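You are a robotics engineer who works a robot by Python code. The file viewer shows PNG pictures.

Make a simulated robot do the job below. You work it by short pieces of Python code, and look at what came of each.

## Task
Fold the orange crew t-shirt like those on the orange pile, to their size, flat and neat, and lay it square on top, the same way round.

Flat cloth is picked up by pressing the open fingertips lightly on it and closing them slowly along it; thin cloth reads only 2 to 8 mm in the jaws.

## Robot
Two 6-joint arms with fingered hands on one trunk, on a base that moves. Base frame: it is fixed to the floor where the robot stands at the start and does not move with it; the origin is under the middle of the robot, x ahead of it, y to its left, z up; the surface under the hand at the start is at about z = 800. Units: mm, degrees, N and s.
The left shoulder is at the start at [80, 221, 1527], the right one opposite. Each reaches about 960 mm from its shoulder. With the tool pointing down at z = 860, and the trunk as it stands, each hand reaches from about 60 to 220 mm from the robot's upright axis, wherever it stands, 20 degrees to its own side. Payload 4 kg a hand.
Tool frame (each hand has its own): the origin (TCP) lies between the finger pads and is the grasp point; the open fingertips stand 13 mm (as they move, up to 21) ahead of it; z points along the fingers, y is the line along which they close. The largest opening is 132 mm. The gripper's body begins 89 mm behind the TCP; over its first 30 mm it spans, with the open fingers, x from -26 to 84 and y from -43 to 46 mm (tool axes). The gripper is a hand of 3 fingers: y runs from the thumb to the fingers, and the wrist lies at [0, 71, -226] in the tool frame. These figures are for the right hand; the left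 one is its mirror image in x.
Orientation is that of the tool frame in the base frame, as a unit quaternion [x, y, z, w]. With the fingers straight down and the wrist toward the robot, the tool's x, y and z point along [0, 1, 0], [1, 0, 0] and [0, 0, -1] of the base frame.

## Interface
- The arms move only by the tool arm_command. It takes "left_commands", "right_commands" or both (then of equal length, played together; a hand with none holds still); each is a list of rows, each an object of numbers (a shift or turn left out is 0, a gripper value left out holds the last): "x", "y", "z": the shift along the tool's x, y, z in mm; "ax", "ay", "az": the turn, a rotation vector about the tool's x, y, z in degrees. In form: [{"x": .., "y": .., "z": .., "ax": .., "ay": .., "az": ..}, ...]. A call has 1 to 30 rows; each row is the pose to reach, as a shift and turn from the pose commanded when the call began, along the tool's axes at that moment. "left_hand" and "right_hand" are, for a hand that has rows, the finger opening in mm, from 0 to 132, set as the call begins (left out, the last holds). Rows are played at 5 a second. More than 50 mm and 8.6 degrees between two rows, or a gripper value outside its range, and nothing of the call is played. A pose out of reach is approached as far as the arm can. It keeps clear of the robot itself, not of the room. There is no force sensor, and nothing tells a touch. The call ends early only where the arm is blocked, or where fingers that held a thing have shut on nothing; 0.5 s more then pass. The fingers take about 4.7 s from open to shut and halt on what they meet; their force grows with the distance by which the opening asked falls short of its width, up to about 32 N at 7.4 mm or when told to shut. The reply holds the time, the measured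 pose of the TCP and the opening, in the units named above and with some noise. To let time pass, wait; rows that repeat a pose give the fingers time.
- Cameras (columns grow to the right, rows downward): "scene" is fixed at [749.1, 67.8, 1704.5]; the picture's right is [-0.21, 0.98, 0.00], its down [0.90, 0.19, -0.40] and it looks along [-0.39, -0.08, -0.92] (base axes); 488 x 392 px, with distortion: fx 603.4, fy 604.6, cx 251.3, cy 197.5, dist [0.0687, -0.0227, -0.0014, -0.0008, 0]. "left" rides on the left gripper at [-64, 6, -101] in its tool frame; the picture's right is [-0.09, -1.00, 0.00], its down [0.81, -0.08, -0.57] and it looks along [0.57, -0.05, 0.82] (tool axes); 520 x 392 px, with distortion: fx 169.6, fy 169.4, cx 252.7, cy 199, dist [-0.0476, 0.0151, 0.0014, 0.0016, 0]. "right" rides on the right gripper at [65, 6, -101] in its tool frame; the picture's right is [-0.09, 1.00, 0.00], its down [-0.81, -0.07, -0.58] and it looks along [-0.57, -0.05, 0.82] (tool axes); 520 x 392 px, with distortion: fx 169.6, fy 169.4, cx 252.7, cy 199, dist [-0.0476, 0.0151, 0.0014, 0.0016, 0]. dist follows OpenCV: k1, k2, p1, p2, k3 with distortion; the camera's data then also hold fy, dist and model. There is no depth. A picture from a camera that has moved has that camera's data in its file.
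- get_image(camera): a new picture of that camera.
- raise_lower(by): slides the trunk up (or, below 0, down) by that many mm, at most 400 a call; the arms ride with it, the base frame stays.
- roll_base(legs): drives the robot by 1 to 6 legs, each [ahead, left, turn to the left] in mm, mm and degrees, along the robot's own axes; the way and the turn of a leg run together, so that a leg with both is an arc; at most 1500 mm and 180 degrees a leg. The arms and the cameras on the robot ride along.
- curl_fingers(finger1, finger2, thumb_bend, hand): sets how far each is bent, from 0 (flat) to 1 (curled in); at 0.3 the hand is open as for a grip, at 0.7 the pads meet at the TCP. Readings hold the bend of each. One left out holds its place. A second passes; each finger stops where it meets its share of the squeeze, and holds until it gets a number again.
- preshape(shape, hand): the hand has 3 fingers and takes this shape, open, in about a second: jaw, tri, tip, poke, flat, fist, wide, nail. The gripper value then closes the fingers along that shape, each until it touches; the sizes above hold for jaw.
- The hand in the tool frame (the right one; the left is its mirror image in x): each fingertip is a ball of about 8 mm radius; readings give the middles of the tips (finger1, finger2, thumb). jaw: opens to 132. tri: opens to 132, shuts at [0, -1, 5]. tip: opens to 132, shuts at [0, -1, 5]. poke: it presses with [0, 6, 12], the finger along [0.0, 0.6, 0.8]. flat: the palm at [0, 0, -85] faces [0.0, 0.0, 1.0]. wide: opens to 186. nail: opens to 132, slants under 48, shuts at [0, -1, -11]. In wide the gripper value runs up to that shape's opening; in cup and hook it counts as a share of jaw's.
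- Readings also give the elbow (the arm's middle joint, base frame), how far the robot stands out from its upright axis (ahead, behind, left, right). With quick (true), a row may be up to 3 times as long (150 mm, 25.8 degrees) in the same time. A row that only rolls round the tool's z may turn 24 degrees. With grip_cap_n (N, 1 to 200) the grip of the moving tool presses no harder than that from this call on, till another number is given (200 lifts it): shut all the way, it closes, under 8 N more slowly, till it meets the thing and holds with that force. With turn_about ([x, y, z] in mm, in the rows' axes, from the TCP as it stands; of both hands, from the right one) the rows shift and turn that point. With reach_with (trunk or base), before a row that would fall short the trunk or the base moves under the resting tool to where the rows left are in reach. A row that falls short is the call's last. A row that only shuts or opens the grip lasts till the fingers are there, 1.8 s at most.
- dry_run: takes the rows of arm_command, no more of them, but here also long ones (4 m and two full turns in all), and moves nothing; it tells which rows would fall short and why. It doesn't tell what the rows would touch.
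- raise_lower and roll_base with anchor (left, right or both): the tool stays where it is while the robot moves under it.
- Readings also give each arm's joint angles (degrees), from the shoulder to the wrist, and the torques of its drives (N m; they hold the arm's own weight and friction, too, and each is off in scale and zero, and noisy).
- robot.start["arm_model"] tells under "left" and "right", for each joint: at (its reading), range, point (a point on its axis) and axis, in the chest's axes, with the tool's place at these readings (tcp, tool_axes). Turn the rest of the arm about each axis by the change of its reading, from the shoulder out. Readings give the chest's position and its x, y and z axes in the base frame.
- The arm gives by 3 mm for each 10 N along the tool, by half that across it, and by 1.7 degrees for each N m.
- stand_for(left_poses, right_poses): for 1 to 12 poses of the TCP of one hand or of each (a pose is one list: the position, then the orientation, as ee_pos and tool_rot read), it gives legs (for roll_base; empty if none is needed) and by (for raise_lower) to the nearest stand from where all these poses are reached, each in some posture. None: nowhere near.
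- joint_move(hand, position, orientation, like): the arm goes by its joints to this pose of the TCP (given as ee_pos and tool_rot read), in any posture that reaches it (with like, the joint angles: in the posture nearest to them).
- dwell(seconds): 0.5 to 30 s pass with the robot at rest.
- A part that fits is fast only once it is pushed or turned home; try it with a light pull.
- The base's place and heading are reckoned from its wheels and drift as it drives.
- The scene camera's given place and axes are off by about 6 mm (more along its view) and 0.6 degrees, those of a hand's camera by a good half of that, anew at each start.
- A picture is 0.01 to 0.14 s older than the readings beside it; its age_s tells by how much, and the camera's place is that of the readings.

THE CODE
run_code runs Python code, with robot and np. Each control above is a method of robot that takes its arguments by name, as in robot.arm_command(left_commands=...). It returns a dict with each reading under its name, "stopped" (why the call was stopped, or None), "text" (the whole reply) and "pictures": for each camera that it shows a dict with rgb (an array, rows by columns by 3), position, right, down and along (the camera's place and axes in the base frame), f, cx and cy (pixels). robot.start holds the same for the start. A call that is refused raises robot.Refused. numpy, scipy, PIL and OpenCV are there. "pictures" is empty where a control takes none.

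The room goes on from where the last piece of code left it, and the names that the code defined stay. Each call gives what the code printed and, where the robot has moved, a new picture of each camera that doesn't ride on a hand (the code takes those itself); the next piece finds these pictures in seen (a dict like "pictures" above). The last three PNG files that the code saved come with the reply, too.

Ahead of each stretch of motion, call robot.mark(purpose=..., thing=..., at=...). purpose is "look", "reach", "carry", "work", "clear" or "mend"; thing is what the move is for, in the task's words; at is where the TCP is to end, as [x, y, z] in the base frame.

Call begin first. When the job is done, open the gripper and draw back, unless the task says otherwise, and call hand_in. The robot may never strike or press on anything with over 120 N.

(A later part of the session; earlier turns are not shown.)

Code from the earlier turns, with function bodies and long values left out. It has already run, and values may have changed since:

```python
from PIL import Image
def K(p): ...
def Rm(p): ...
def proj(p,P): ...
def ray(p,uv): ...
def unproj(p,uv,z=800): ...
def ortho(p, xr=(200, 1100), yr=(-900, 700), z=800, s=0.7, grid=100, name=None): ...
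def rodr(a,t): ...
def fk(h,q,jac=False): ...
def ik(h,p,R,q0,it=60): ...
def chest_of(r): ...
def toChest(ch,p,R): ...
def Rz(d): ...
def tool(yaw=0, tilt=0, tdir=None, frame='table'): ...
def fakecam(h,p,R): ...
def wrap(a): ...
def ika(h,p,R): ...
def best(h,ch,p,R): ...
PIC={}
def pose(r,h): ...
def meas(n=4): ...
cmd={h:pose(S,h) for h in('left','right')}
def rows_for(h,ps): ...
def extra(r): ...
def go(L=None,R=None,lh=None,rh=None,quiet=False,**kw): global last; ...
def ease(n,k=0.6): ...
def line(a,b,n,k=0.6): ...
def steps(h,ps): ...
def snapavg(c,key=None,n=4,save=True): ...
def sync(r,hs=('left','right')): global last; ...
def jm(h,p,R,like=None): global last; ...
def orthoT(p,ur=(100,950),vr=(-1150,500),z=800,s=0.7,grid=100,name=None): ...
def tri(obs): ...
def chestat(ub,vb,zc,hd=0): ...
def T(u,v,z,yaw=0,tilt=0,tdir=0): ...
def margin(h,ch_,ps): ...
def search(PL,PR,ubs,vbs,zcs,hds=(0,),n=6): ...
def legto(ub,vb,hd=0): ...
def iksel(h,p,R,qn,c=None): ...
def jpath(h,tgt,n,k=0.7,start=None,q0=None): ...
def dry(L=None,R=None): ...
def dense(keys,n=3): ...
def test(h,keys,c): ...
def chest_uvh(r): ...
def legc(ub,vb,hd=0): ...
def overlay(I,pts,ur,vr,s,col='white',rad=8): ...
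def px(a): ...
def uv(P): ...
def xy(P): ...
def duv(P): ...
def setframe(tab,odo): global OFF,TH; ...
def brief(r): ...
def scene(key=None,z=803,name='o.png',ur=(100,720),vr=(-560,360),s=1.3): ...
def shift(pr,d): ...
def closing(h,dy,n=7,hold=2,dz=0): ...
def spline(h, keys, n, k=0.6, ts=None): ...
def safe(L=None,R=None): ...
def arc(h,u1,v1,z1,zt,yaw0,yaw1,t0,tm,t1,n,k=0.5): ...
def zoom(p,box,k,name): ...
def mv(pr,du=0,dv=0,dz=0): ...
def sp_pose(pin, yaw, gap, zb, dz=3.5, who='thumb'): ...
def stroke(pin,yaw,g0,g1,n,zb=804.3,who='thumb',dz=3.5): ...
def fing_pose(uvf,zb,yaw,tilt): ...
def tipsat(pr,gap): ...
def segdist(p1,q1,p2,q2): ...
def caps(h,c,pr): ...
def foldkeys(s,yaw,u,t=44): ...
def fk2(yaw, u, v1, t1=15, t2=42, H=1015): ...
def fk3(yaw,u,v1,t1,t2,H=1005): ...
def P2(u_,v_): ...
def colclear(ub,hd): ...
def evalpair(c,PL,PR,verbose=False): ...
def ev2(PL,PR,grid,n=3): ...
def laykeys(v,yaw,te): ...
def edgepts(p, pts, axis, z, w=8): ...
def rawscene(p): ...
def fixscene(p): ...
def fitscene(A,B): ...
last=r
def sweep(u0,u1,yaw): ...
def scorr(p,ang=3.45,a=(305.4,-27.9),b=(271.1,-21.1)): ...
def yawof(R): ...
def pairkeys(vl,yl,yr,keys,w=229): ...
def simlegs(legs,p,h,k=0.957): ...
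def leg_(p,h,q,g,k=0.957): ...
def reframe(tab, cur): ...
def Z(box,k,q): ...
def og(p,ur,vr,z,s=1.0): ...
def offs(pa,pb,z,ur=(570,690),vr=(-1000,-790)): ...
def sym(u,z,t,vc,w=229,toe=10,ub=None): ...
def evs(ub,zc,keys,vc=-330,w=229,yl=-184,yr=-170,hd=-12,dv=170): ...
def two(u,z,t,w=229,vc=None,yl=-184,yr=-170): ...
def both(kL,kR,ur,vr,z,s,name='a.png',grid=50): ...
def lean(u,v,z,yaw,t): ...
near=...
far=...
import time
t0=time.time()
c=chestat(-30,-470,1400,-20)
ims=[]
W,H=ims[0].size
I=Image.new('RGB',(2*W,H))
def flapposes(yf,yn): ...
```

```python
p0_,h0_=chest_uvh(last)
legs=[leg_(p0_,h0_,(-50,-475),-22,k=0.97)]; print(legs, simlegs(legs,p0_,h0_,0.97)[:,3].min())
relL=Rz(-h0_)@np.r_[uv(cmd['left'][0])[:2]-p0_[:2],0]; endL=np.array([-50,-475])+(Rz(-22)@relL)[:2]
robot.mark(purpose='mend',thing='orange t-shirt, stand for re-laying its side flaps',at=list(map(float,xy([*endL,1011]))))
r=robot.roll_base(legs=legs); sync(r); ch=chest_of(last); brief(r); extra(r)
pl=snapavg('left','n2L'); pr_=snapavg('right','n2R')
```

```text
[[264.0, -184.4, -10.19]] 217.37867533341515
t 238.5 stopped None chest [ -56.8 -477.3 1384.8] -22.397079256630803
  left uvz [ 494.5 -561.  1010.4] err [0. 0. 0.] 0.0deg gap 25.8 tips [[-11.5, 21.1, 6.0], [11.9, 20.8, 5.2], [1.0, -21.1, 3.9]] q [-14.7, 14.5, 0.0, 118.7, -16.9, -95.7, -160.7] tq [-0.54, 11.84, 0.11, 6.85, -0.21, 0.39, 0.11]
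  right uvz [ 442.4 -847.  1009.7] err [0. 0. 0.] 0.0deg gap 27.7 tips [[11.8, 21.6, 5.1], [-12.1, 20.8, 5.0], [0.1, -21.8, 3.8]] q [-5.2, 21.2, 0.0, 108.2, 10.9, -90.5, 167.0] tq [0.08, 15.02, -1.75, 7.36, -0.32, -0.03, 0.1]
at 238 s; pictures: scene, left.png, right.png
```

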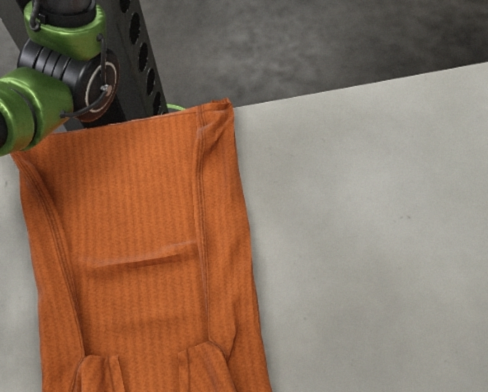

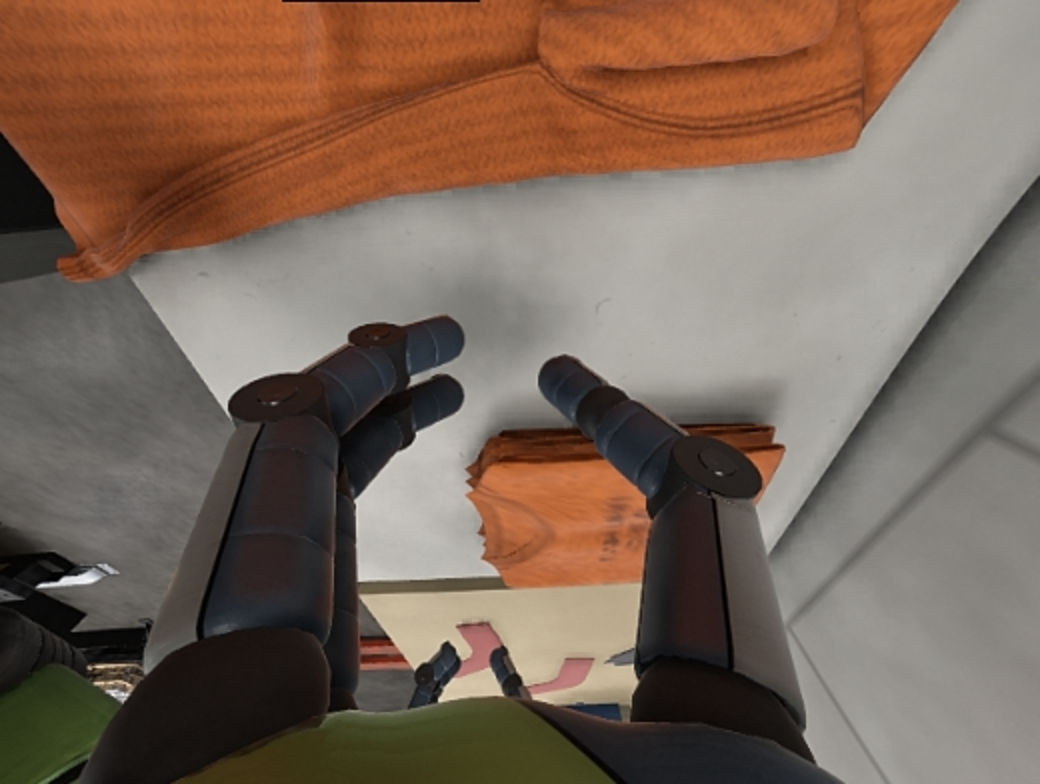

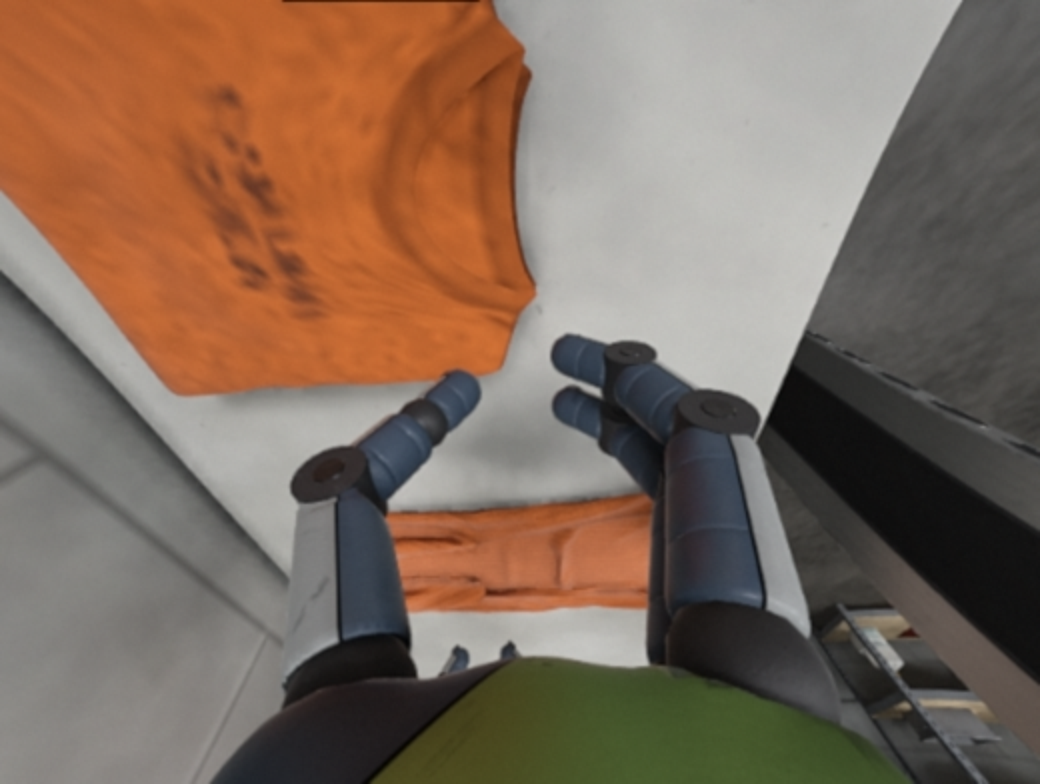

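```python
pL,pR=PIC['n2L'],PIC['n2R']
eF=uv(edgepts(pL,[(145,295),(180,345),(215,398),(372,605-20)],1,800,w=4)); print(eF)
eF2=uv(edgepts(pR,[(950,20),(900,125),(850,235),(815,310)],1,800,w=5)); print(eF2)
print(uv(edgepts(pL,[(1020,198),(950,278),(850,405)],1,800,w=3)))
orthoT(pL,ur=(90,830),vr=(-600,-380),z=812,s=1.35,grid=50,name='a.png')
im=Image.open('a.png').rotate(-90,expand=True); im.save('a.png')
zoom(pL,(10,80,130,160),8,'b.png')
orthoT(pR,ur=(380,830),vr=(-1080,-720),z=850,s=1.5,grid=50,name='c.png')
```

```text
[[  147.9  -561.1   800. ]
 [  147.8  -613.8   800. ]
 [  148.5  -681.6   800. ]
 [  190.3 -1116.    800. ]]
[[ 153.5 -956.   800. ]
 [ 153.2 -908.6  800. ]
 [ 152.9 -836.1  800. ]
 [ 152.8 -769.2  800. ]]
[[ 908.7 -553.2  800. ]
 [ 905.2 -614.1  800. ]
 [ 886.3 -758.6  800. ]]
at 238 s; pictures: a.png, b.png, c.png
```

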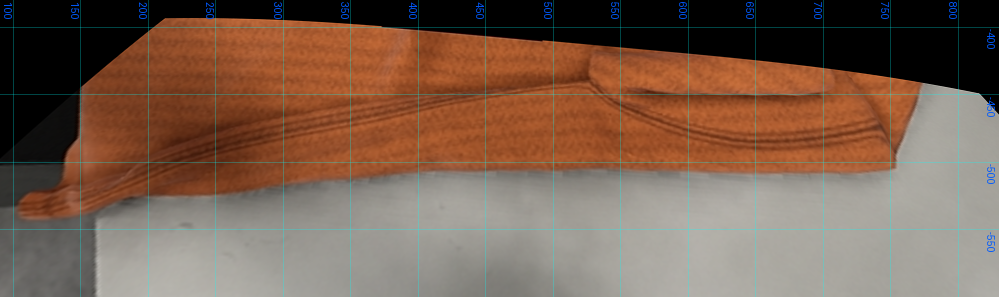

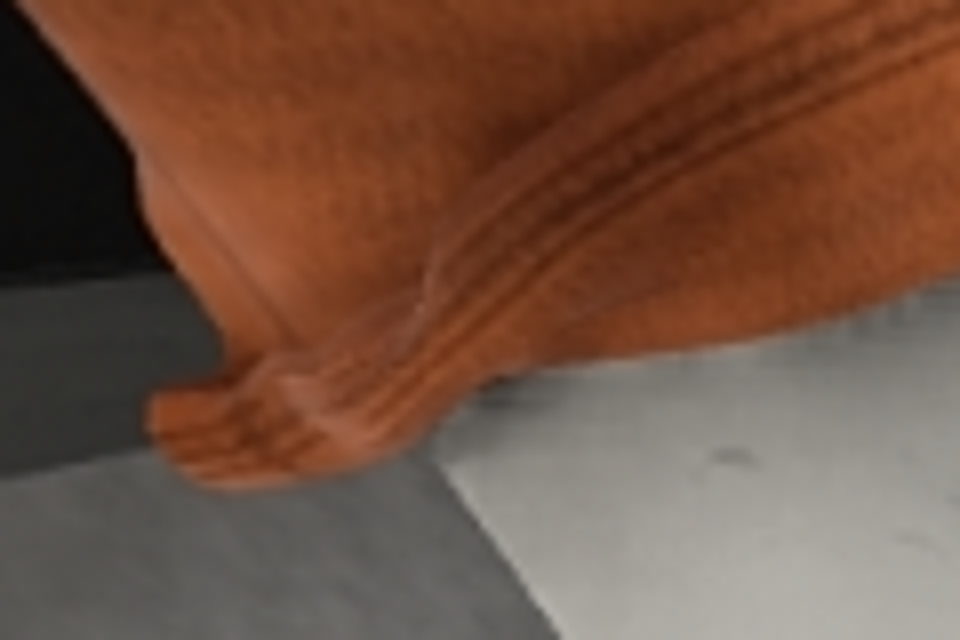

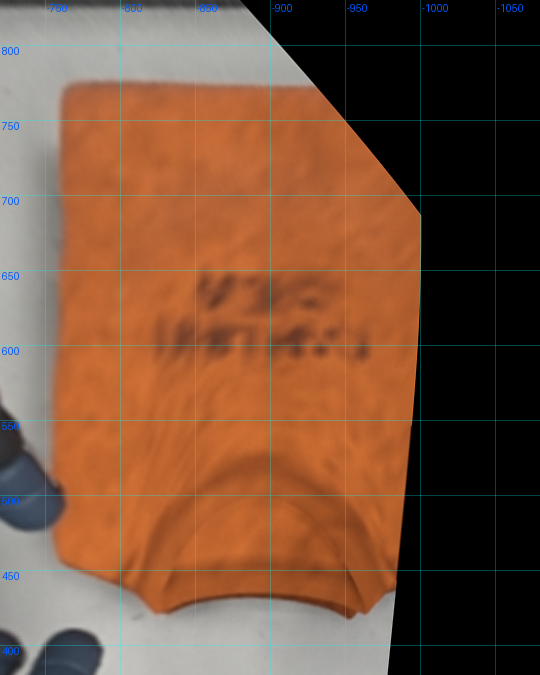

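```python
pf=lean(665,-436,885,-90,0); pn=lean(163,-526,895,-78,0)
print(best('left',ch,*pf),best('right',ch,*pn))
L=spline('left',[lean(590,-500,975,-140,0),pf],18,k=0.6); R=spline('right',[lean(300,-700,990,-128,0),pn],18,k=0.6)
print(evalpair(ch,L,R))
if safe(L,R):
    robot.mark(purpose='mend',thing='orange t-shirt, right flap at sleeve and hem',at=list(map(float,pn[0])))
    r=go(L,R,lh=40,rh=32)
    pl=snapavg('left','n3L'); pr_=snapavg('right','n3R')
```

```text
(665, 8, [3, 38, 0, 58, -39, -107, -78]) (382, 14, [-47, -14, 0, 128, 40, -101, 115])
(7.2, 116, 108, 173, 134)
dry True [(17.6, 7.4), (31.7, 7.6)] 
t 243.1 stopped None chest [ -57.9 -475.1 1384.9] -22.391359043256177
  left uvz [ 664.3 -434.7  885.5] err [-0.7  1.3  0.5] 0.3deg gap 39.5 tips [[-12.3, 28.8, 6.2], [11.4, 28.2, 4.6], [0.1, -28.8, 4.2]] q [2.6, 37.2, 0.0, 59.8, -39.2, -108.0, -79.2] tq [-1.11, 19.42, 0.29, 6.99, -0.43, -0.07, 0.13]
  right uvz [ 162.5 -524.5  895.6] err [-0.5  1.5  0.6] 0.3deg gap 32.7 tips [[12.5, 24.3, 5.1], [-11.7, 24.3, 4.7], [0.4, -24.2, 3.9]] q [-47.6, -14.2, 0.0, 129.1, 39.5, -100.7, 115.9] tq [0.21, 4.18, -1.87, 7.69, -0.03, -0.23, 0.06]
["left joints allow a turn about the tool's z of: [90.0, -10.0]", "right joints allow a turn about the tool's z of: [50.0, -20.0]"]
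at 243 s; pictures: scene, left.png, right.png
```

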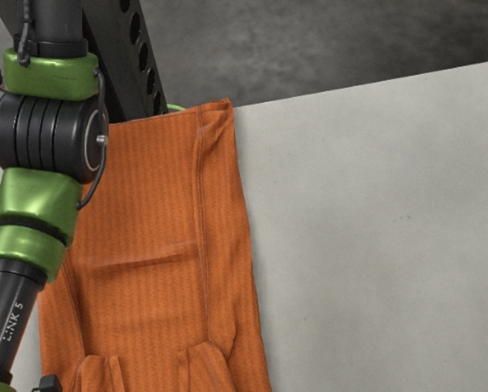

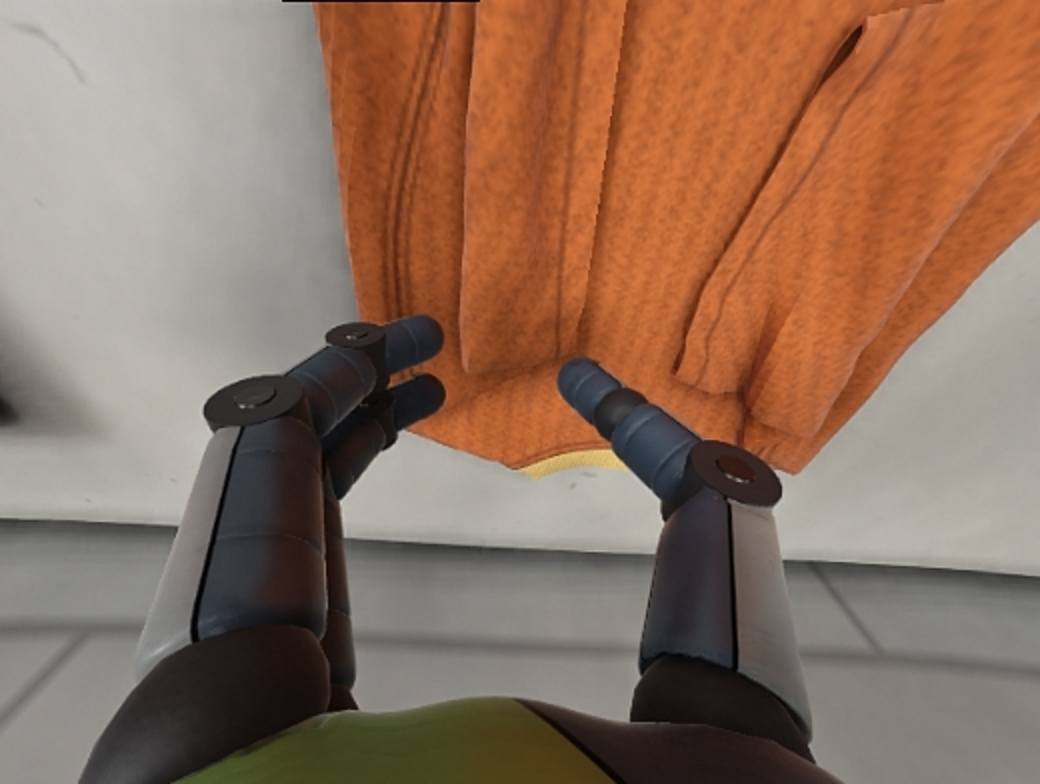

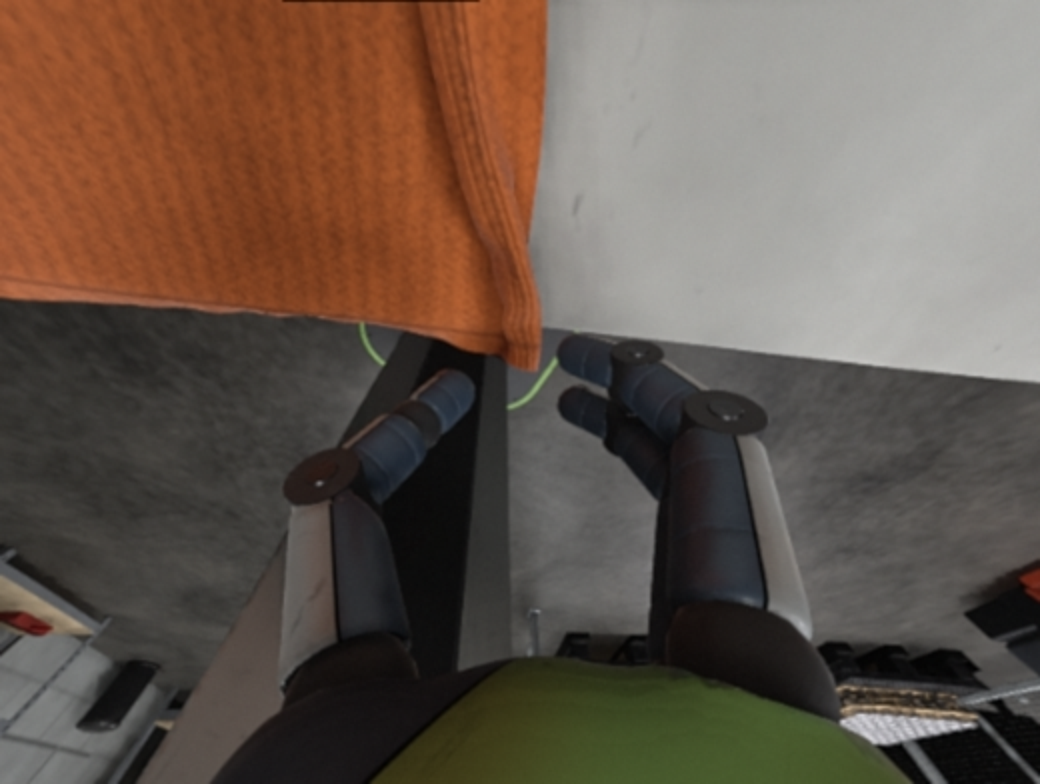

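```python
a,b,c2=PIC['n3L'],PIC['n3R'],PIC['n2L']
P=lambda q: px([q])[0]
print('hem corner',tri([(b,P((522,368))),(c2,(10+152/8-.5,80+430/8-.5))]))
print('ridge top end',tri([(a,P((467,371))),(c2,P((832,42)))]))
ims=[orthoT(k,ur=(500,800),vr=(-530,-170),z=812,s=1.45,grid=50) for k in(a,c2)]
W,H=ims[0].size; I=Image.new('RGB',(2*W,H))
for i,m in enumerate(ims): I.paste(m,(i*W,0))
I.save('a.png')
for z in(806,815,825,835):
    print(z,'ridge n3L',uv(unproj(a,px([(463,300),(465,200)]),z))[:,:2].round(1).tolist(),'n2L',uv(unproj(c2,px([(740,62),(690,66)]),z))[:,:2].round(1).tolist(),
      'n1R',uv(unproj(PIC['n1R'],px([(120,285),(180,286)]),z))[:,:2].round(1).tolist())
for z in(815,825,835):
    print(z,'seam',uv(unproj(b,px([(522,365),(520,300),(508,240),(480,160),(455,60)]),z))[:,:2].round().tolist())
    print(z,'seam n2L',uv(unproj(c2,np.array([(10+x/8,80+y/8) for x,y in((165,435),(330,420),(430,330),(600,170),(800,60))]),z))[:,:2].round().tolist())
```

```text
hem corner (array([ 135.7, -530.8,  835.3]), [np.float64(4.4), np.float64(4.4)])
ridge top end (array([ 689.4, -452. ,  840.6]), [np.float64(1.9), np.float64(1.9)])
806 ridge n3L [[663.4, -457.4], [615.2, -457.7]] n2L [[660.5, -450.5], [628.0, -449.6]] n1R [[663.0, -443.4], [607.0, -446.6]]
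815 ridge n3L [[660.2, -456.5], [614.5, -456.8]] n2L [[655.8, -451.8], [624.2, -451.0]] n1R [[652.7, -446.8], [598.4, -449.9]]
825 ridge n3L [[656.7, -455.6], [613.7, -455.8]] n2L [[650.6, -453.3], [620.0, -452.5]] n1R [[641.2, -450.6], [588.7, -453.6]]
835 ridge n3L [[653.3, -454.6], [612.9, -454.8]] n2L [[645.3, -454.8], [615.8, -454.0]] n1R [[629.8, -454.4], [579.1, -457.4]]
815 seam [[126.0, -537.0], [166.0, -531.0], [195.0, -520.0], [227.0, -504.0], [259.0, -492.0]]
815 seam n2L [[111.0, -531.0], [149.0, -531.0], [183.0, -516.0], [238.0, -492.0], [287.0, -479.0]]
825 seam [[131.0, -536.0], [169.0, -530.0], [197.0, -520.0], [227.0, -505.0], [257.0, -493.0]]
825 seam n2L [[125.0, -529.0], [161.0, -530.0], [194.0, -515.0], [247.0, -493.0], [295.0, -480.0]]
835 seam [[137.0, -535.0], [173.0, -529.0], [199.0, -520.0], [227.0, -506.0], [255.0, -495.0]]
835 seam n2L [[138.0, -528.0], [172.0, -528.0], [205.0, -515.0], [256.0, -493.0], [302.0, -480.0]]
at 243 s; pictures: a.png
```

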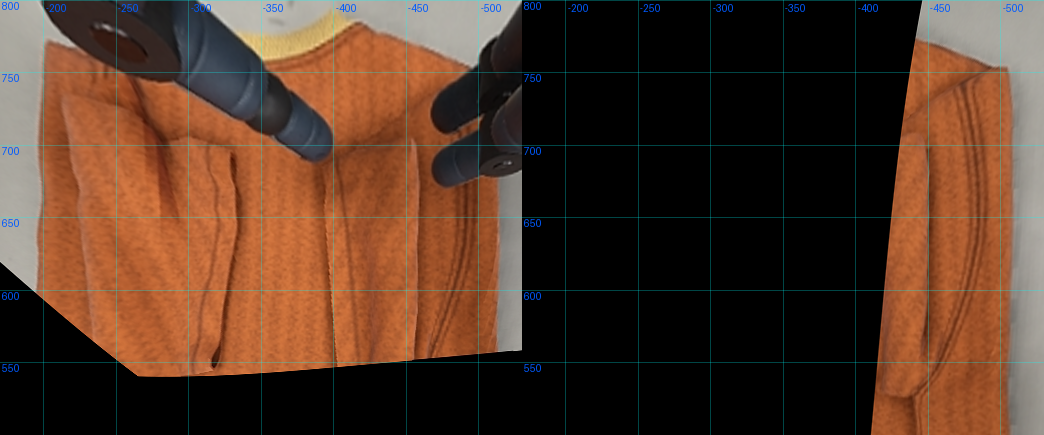

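```python
gf=lean(652,-442,826,-90,0); gn=lean(153,-532,828,-82,0)
L=line(cmd['left'],gf,5,0.8); R=line(cmd['right'],gn,5,0.8)
if safe(L,R):
    robot.mark(purpose='mend',thing='orange t-shirt, right flap at sleeve and hem',at=list(map(float,gn[0])))
    r=go(L,R,quiet=True)
    r=go([gf],[gn],lh=0,rh=0,grip_cap_n=12)
    pl=snapavg('left','n4L'); pr_=snapavg('right','n4R')
```

```text
dry True [(16.8, 0.0), (18.8, 1.1)] 
["left joints allow a turn about the tool's z of: [90.0, -100.0]", "right joints allow a turn about the tool's z of: [50.0, -40.0]"]
t 247.0 stopped None chest [ -58.2 -475.2 1384.9] -22.391359043256177
  left uvz [ 651.6 -441.8  827.1] err [-0.4  0.2  1.1] 0.3deg gap 0.0 tips [[-12.4, 6.3, 5.9], [12.4, 6.5, 6.3], [-0.3, -11.8, 5.3]] q [1.6, 36.0, 0.0, 52.1, -37.6, -101.7, -72.6] tq [-0.49, 18.33, 0.24, 6.84, -0.41, -0.09, 0.09]
  right uvz [ 152.4 -530.8  828.5] err [-0.6  1.2  0.5] 0.3deg gap 0.0 tips [[11.3, 4.1, 6.2], [-11.2, 5.0, 5.8], [0.6, -11.1, 4.7]] q [-47.7, -19.1, 0.0, 121.5, 37.7, -88.8, 110.8] tq [0.29, 2.85, -1.83, 7.9, -0.04, -0.24, 0.06]
["left joints allow a turn about the tool's z of: [90.0, -100.0]", "right joints allow a turn about the tool's z of: [50.0, -40.0]"]
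at 249 s; pictures: scene, left.png, right.png
```

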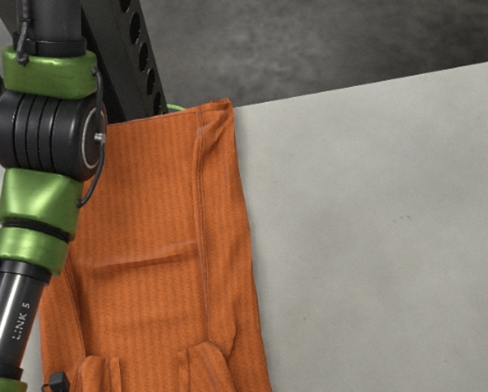

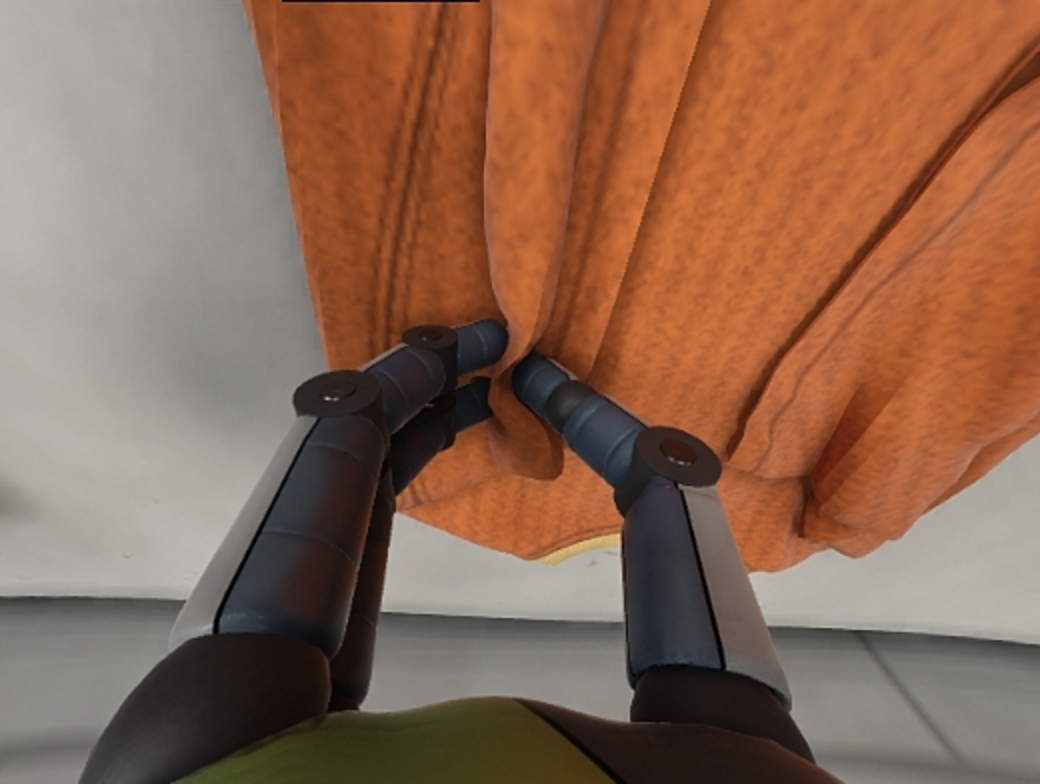

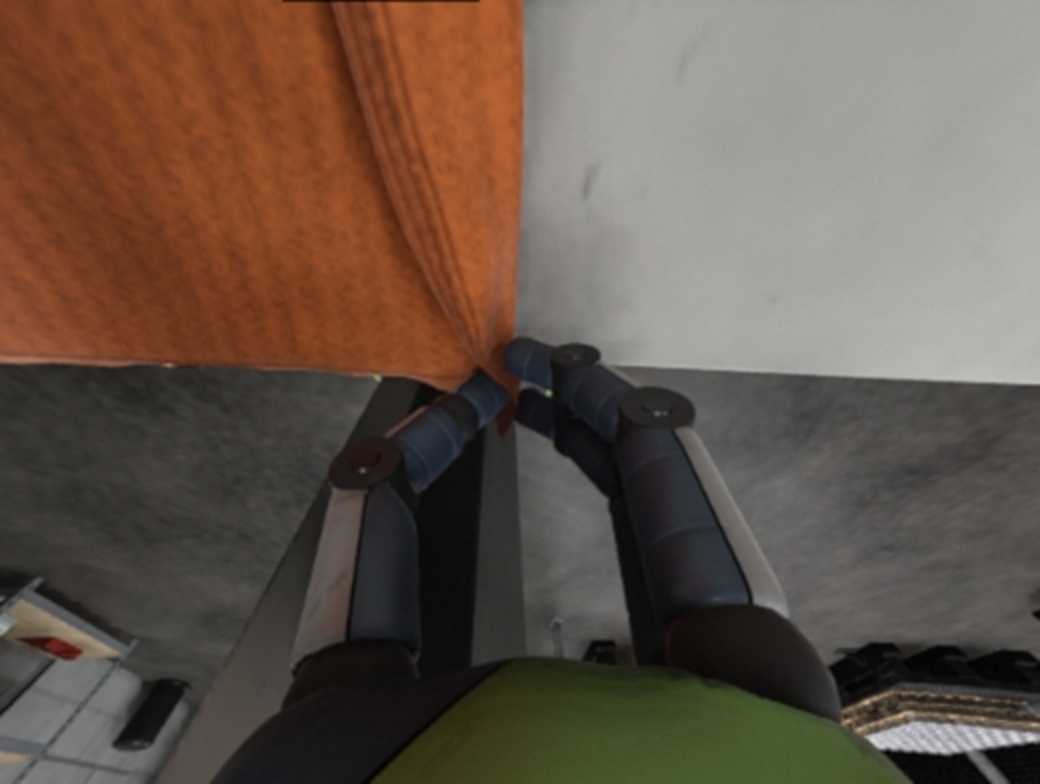

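```python
L=spline('left',[lean(652,-428,858,-90,0),lean(652,-402,856,-90,8),lean(652,-379,831,-90,16)],12,k=0.7,ts=np.array([0,.33,.66,1]))
R=spline('right',[lean(149,-497,866,-86,12),lean(146,-452,862,-90,28),lean(145,-420,834,-90,42)],12,k=0.7,ts=np.array([0,.33,.66,1]))
print(evalpair(ch,L,R))
if safe(L,R):
    robot.mark(purpose='mend',thing='orange t-shirt, right flap folded in further',at=list(map(float,R[-1][0])))
    r=go(L,R)
    pl=snapavg('left','n5L'); pr_=snapavg('right','n5R'); both('n5L','n5R',(100,830),(-580,-120),808,1.15)
```

```text
(10.0, 20, 98, 186, 57)
dry True [(10.2, 2.7), (16.1, 5.6)] 
t 251.4 stopped None chest [ -57.7 -473.6 1384.9] -22.391359043256177
  left uvz [ 652.  -378.2  832.4] err [0.  0.8 1.4] 0.2deg gap 0.0 tips [[-12.4, 6.3, 5.9], [12.4, 6.5, 6.3], [-0.3, -11.8, 5.3]] q [13.8, 29.0, 0.0, 66.5, -24.0, -98.5, -84.5] tq [-0.3, 16.56, 0.45, 7.51, -0.19, 0.13, 0.04]
  right uvz [ 144.5 -418.1  834.5] err [-0.5  1.9  0.5] 0.3deg gap 0.0 tips [[11.3, 4.1, 6.2], [-11.2, 5.0, 5.8], [0.6, -10.5, 4.4]] q [-83.6, 9.7, 0.0, 91.4, -1.1, -102.7, 151.2] tq [0.3, 12.52, -1.94, 7.39, -0.53, -0.56, 0.05]
["left joints allow a turn about the tool's z of: [50.0, -40.0]", "right joints allow a turn about the tool's z of: [20.0, -30.0]"]
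at 254 s; pictures: scene, left.png, right.png, a.png
```

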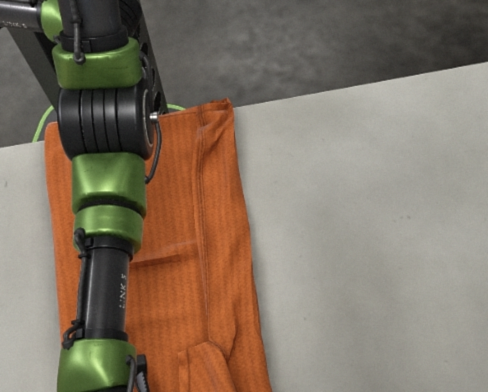

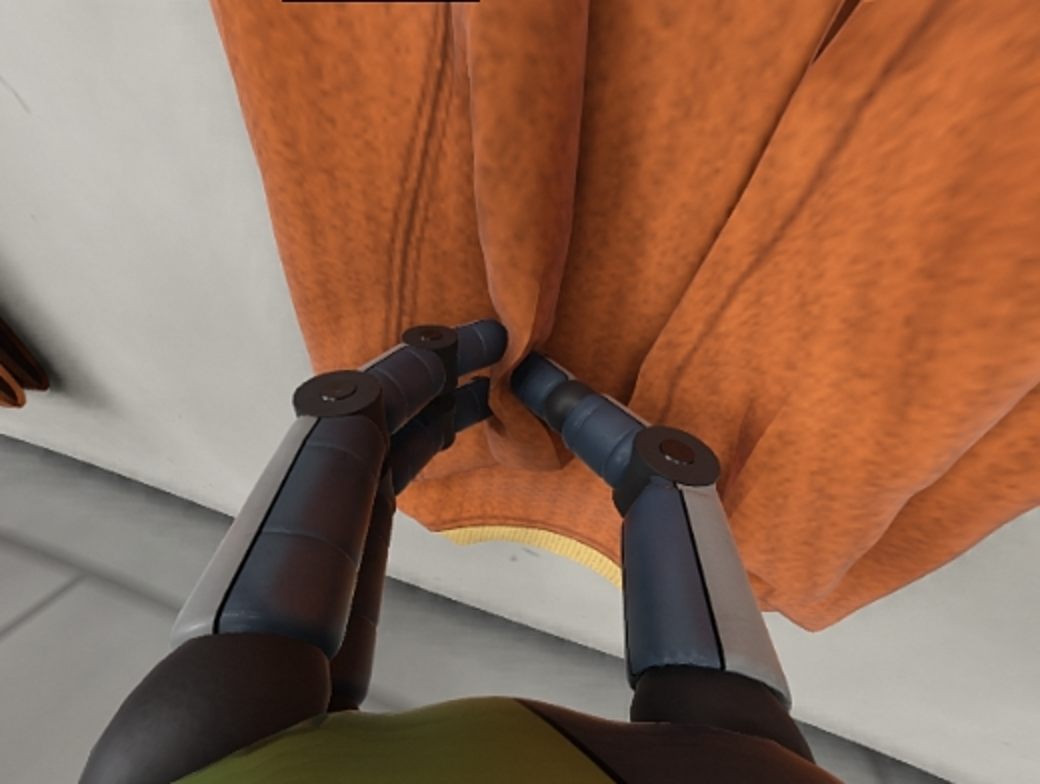

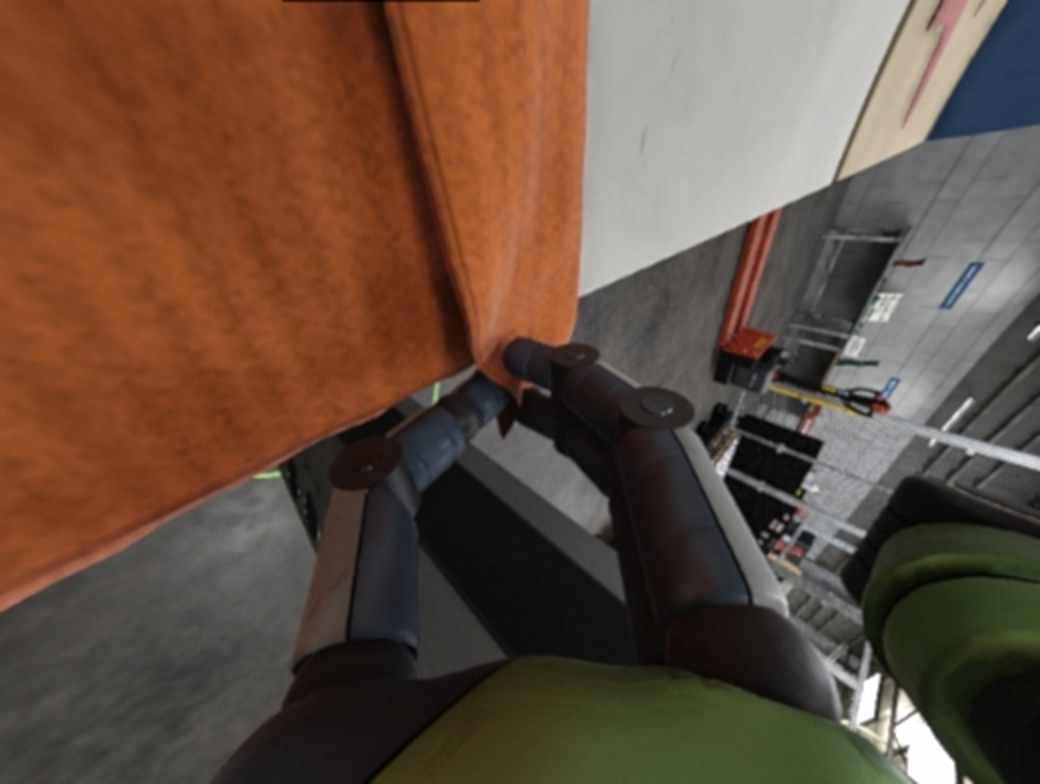

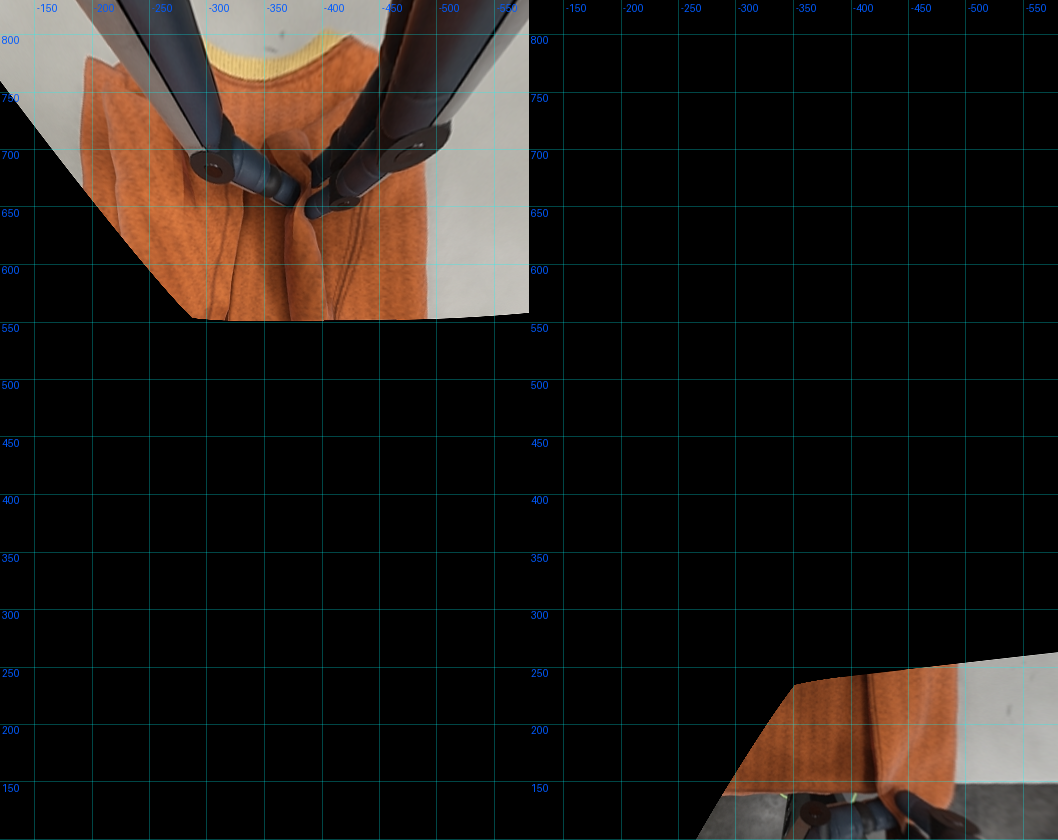

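```python
pS=snapavg('scene','n5S',save=False)
def orange(im):
    a=im.astype(float); return (a[...,0]>1.45*a[...,1])&(a[...,0]>1.9*a[...,2])&(a[...,0]>45)
def widths(p,us,z=812,vr=(-600,-100)):
    im=np.asarray(orthoT(p,(100,900),vr,z,1.0,0)); m=orange(im); out=[]
    for u in us:
        j=np.where(m[900-u])[0]
        out.append((u,vr[1]-j[0],vr[1]-j[-1],j[-1]-j[0]) if len(j) else (u,))
    return [tuple(map(int,o)) for o in out]
us=(185,230,300,370,440,500,550)
print(widths(PIC['n1S'],us)); print(widths(pS,us))
for z in(808,815,820): print(z,widths(PIC['n5L'],(560,600,640,670),z),widths(PIC['n3L'],(560,600,640,670),z))
for z in(808,815,820): print(z,widths(PIC['n5R'],(160,200,240),z))
```

```text
[(185, -159, -531, 372), (230, -166, -554, 388), (300, -175, -521, 346), (370, -180, -516, 336), (440, -189, -513, 324), (500, -196, -516, 320), (550, -202, -517, 315)]
[(185, -159, -478, 319), (230, -167, -481, 314), (300, -176, -480, 304), (370, -180, -482, 302), (440, -189, -485, 296), (500, -196, -486, 290), (550, -202, -383, 181)]
808 [(560, -281, -490, 209), (600, -246, -489, 243), (640, -213, -489, 276), (670, -193, -488, 295)] [(560, -235, -513, 278), (600, -190, -514, 324), (640, -191, -514, 323), (670, -195, -514, 319)]
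815 [(560, -287, -482, 195), (600, -251, -481, 230), (640, -219, -482, 263), (670, -202, -480, 278)] [(560, -245, -511, 266), (600, -200, -511, 311), (640, -201, -511, 310), (670, -204, -511, 307)]
820 [(560, -291, -477, 186), (600, -256, -476, 220), (640, -223, -476, 253), (670, -208, -474, 266)] [(560, -252, -509, 257), (600, -207, -509, 302), (640, -208, -509, 301), (670, -211, -509, 298)]
808 [(160, -301, -488, 187), (200, -326, -489, 163), (240, -379, -490, 111)]
815 [(160, -302, -479, 177), (200, -328, -480, 152), (240, -394, -481, 87)]
820 [(160, -304, -473, 169), (200, -329, -474, 145), (240, -407, -475, 68)]
at 255 s; pictures: none, as the robot has not moved
```

```python
pf=lean(650,-258,893,-90,0); pn=lean(170,-222,885,-90,-5)
print(best('left',ch,*pf),best('right',ch,*pn),evalpair(ch,[pf],[pn]))
L=[cmd['left']]+spline('left',[lean(652,-368,872,-90,10),lean(651,-320,900,-90,3),pf],13,k=0.7,ts=np.array([0,.3,.6,1]))
R=[cmd['right']]+spline('right',[lean(145,-392,862,-90,33),lean(155,-320,890,-90,12),pn],13,k=0.7,ts=np.array([0,.3,.6,1]))
print(evalpair(ch,L,R),[evalpair(ch,[a],[b])[1] for a,b in zip(L,R)])
ok=safe(L,R)
```

```text
(616, 13, [20, 29, 0, 75, -41, -102, -97]) (545, 24, [-81, 14, 0, 94, 23, -69, 148]) (13.0, -24, 106, 188, 134)
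(8.6, -24, 98, 186, 57) [32, 29, 24, 18, 13, 6, -5, -15, -19, -20, -22, -23, -24, -24]
dry True [(21.6, 2.4), (30.1, 7.3)]
at 255 s; pictures: scene
```

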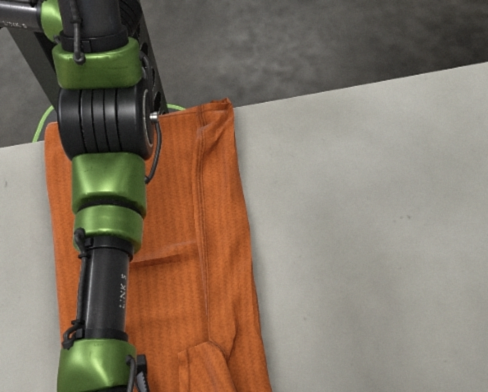

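```python
FP=[lean(650,-258,893,-90,0),lean(650,-250,826,-90,0),lean(650,-280,855,-90,-5),lean(650,-315,831,-90,-15)]
NP=[lean(170,-222,880,-90,-5),lean(170,-212,819,-90,0),lean(168,-250,855,-90,-15),lean(165,-295,833,-90,-38)]
for ub,vb,hd in((-58,-314,-22),(-58,-260,-22),(-40,-260,-15),(-30,-240,-12),(-40,-280,-12)):
    c=chestat(ub,vb,1385,hd); print(ub,vb,hd,[evalpair(c,[a],[b])[:3] for a,b in zip(FP,NP)])
```

```text
-58 -314 -22 [(5.5, 44, 116), (14.6, 51, 113), (9.4, 101, 125), (np.float64(-109.36567064182702), -99, -99)]
-58 -260 -22 [(4.6, 75, 122), (14.3, 83, 121), (9.9, 136, 124), (np.float64(-133.56482854150966), -99, -99)]
-40 -260 -15 [(5.3, 85, 133), (11.1, 97, 132), (4.8, 151, 131), (np.float64(-145.32038285152328), -99, -99)]
-30 -240 -12 [(5.8, 102, 129), (4.2, 120, 129), (-3.2, 191, 123), (np.float64(-158.94231449374502), -99, -99)]
-40 -280 -12 [(6.8, 77, 133), (8.7, 94, 131), (3.1, 147, 129), (np.float64(-146.4472133118354), -99, -99)]
at 255 s; pictures: none, as the robot has not moved
```

```python
FP=[lean(645,-258,885,-92,0),lean(645,-250,826,-92,0),lean(645,-280,855,-92,0),lean(645,-315,831,-92,-5)]
for ub,vb,hd in((-58,-330,-22),(-35,-330,-22),(-35,-310,-22),(-20,-320,-22),(-35,-330,-18)):
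    c=chestat(ub,vb,1385,hd); print(ub,vb,hd,[evalpair(c,[a],[b])[:3] for a,b in zip(FP,NP)])
```

```text
-58 -330 -22 [(7.4, 30, 114), (15.3, 36, 111), (10.5, 87, 124), (12.9, 169, 116)]
-35 -330 -22 [(5.0, 33, 117), (12.7, 33, 113), (7.9, 79, 133), (9.5, 154, 126)]
-35 -310 -22 [(4.3, 45, 121), (12.0, 44, 118), (7.4, 89, 135), (9.4, 167, 119)]
-20 -320 -22 [(3.2, 41, 123), (10.8, 38, 118), (6.1, 78, 128), (7.5, 153, 130)]
-35 -330 -18 [(5.9, 37, 119), (13.7, 39, 116), (9.1, 89, 134), (11.3, 168, 127)]
at 255 s; pictures: none, as the robot has not moved
```

```python
pf=lean(645,-412,885,-92,0); pn=lean(170,-378,882,-90,-5)
L=[cmd['left']]+spline('left',[lean(651,-378,868,-91,9),pf],9,k=0.7,ts=np.array([0,.5,1]))
R=[cmd['right']]+spline('right',[lean(146,-394,862,-90,30),pn],9,k=0.5,ts=np.array([0,.36,1]))
print(evalpair(ch,L,R))
if safe(L,R):
    robot.mark(purpose='mend',thing='orange t-shirt, from the right flap to the left flap',at=list(map(float,mv(pn,0,158,0)[0])))
    r=go(L,R,lh=40,rh=28)
    pl=snapavg('left','n6L',save=False); pr_=snapavg('right','n6R',save=False)
    p0_,h0_=chest_uvh(last); legs=[leg_(p0_,h0_,(p0_[0],p0_[1]+155),h0_)]; print(legs)
    r=robot.roll_base(legs=legs); sync(r); ch=chest_of(last); brief(r); extra(r)
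    pl=snapavg('left','n7L'); pr_=snapavg('right','n7R')
    Image.fromarray(np.hstack([PIC['n6L']['rgb'],PIC['n6R']['rgb']])).save('a.png')
```

```text
(7.0, 5, 98, 186, 57)
dry True [(11.3, 2.6), (12.2, 7.6)] 
t 257.9 stopped None chest [ -57.9 -474.9 1384.9] -22.391359043256177
  left uvz [ 644.5 -410.9  885.4] err [-0.5  1.1  0.4] 0.2deg gap 39.5 tips [[-12.6, 28.1, 6.6], [12.3, 28.0, 5.0], [-0.1, -29.4, 3.6]] q [4.0, 31.5, 0.0, 69.4, -40.6, -108.8, -84.3] tq [-0.8, 18.06, 0.12, 7.2, -0.49, -0.1, 0.14]
  right uvz [ 169.6 -376.6  882.9] err [-0.4  1.4  0.9] 0.2deg gap 29.3 tips [[11.3, 23.3, 4.1], [-12.7, 21.2, 5.0], [0.5, -23.0, 4.6]] q [-68.0, -4.4, 0.0, 116.6, 30.2, -78.3, 138.6] tq [0.73, 7.45, -1.69, 8.07, -0.03, 0.03, 0.0]
["left joints allow a turn about the tool's z of: [30.0, -10.0]", "right joints allow a turn about the tool's z of: [30.0, -50.0]"]
[[-59.0, 143.3, 0.0]]
t 259.8 stopped None chest [ -58.2 -315.3 1384.9] -22.276631181301347
  left uvz [ 643.8 -250.5  885.2] err [0. 0. 0.] 0.0deg gap 39.5 tips [[-12.6, 28.1, 6.6], [12.3, 28.0, 5.0], [-0.1, -29.4, 3.6]] q [4.0, 31.5, 0.0, 69.5, -40.6, -108.8, -84.3] tq [-1.03, 18.42, 0.35, 7.23, -0.32, 0.05, 0.13]
  right uvz [ 168.9 -217.2  882.8] err [0. 0. 0.] 0.0deg gap 29.3 tips [[11.3, 23.3, 4.1], [-12.7, 21.2, 5.0], [0.5, -23.0, 4.6]] q [-68.0, -4.4, 0.0, 116.6, 30.1, -78.3, 138.6] tq [0.85, 7.98, -1.92, 7.76, -0.03, -0.12, 0.0]
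at 260 s; pictures: scene, left.png, right.png, a.png
```

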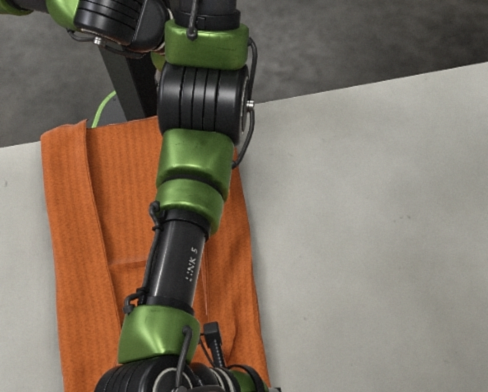

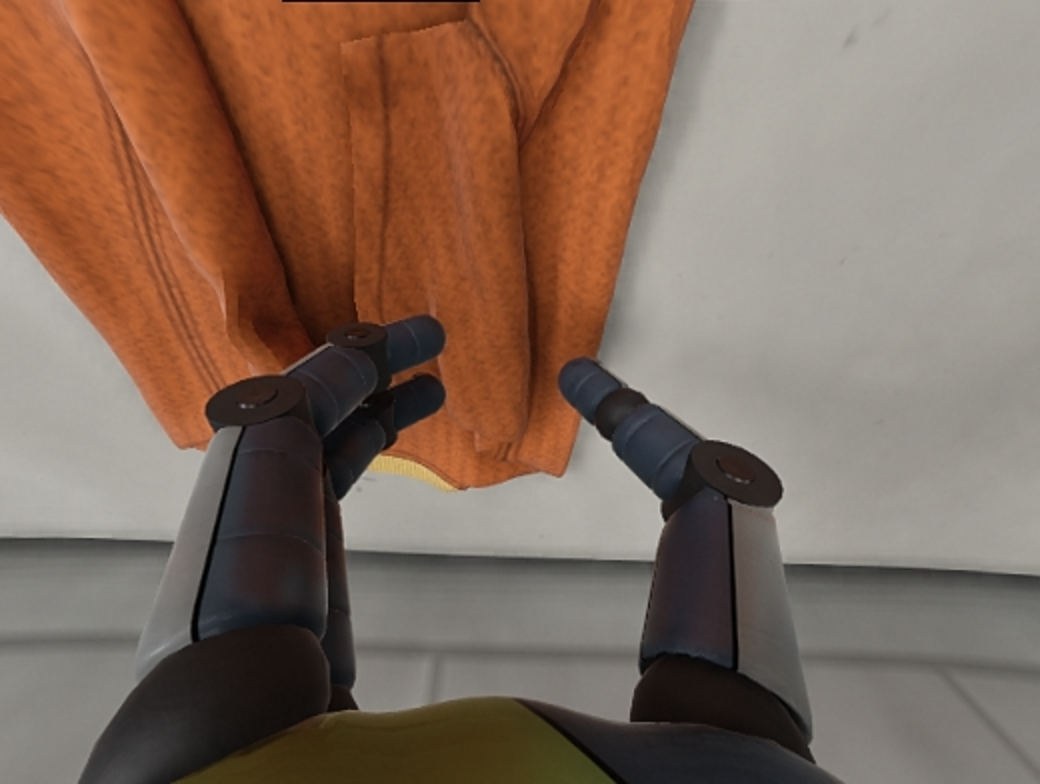

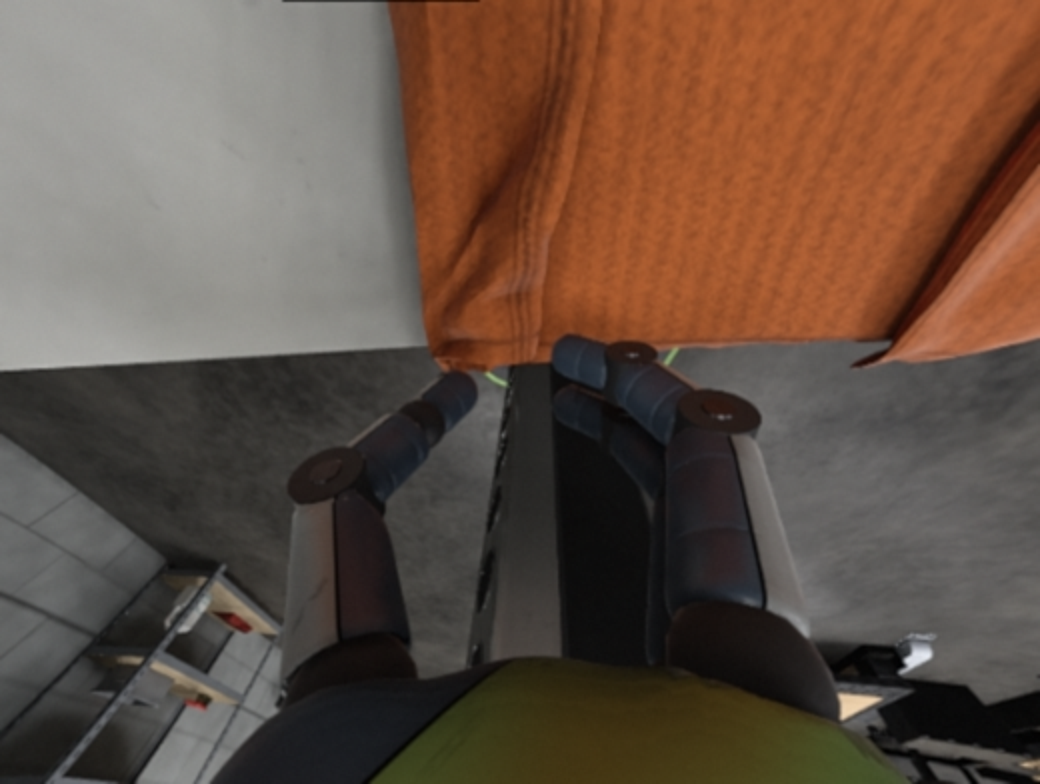

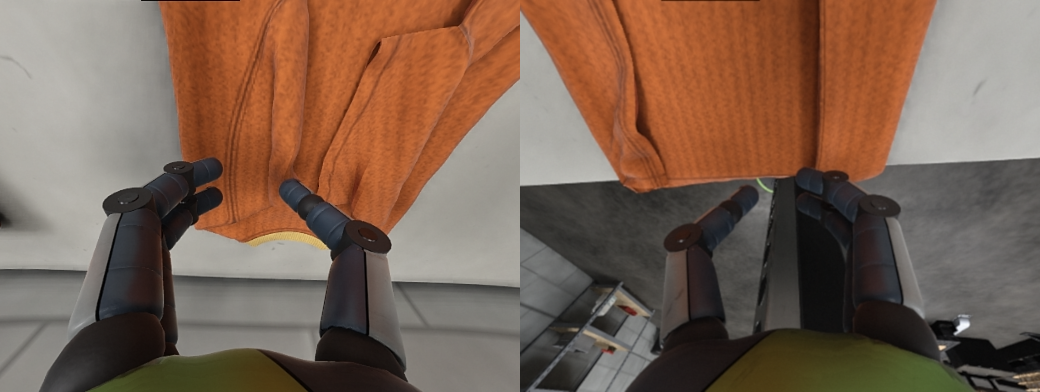

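```python
def stack(keys,ur,vr,z,s,name,grid=50):
    ims=[orthoT(PIC[k],ur=ur,vr=vr,z=z,s=s,grid=grid) for k in keys]
    W,H=ims[0].size; I=Image.new('RGB',(W,H*len(ims)))
    for i,m in enumerate(ims): I.paste(m,(0,i*H))
    I.save(name)
stack(('n6R','n7R'),(110,310),(-520,-130),804,2.4,'a.png')
stack(('n6L','n7L'),(520,810),(-530,-150),804,1.9,'b.png')
print([uv(PIC[k]['position']) for k in('n6R','n7R','n6L','n7L')])
```

```text
[array([ 233.2, -390.6,  982.4]), array([ 232.7, -231.1,  982.2]), array([ 580. , -413.9,  986.4]), array([ 579.4, -253.4,  986. ])]
at 260 s; pictures: a.png, b.png
```

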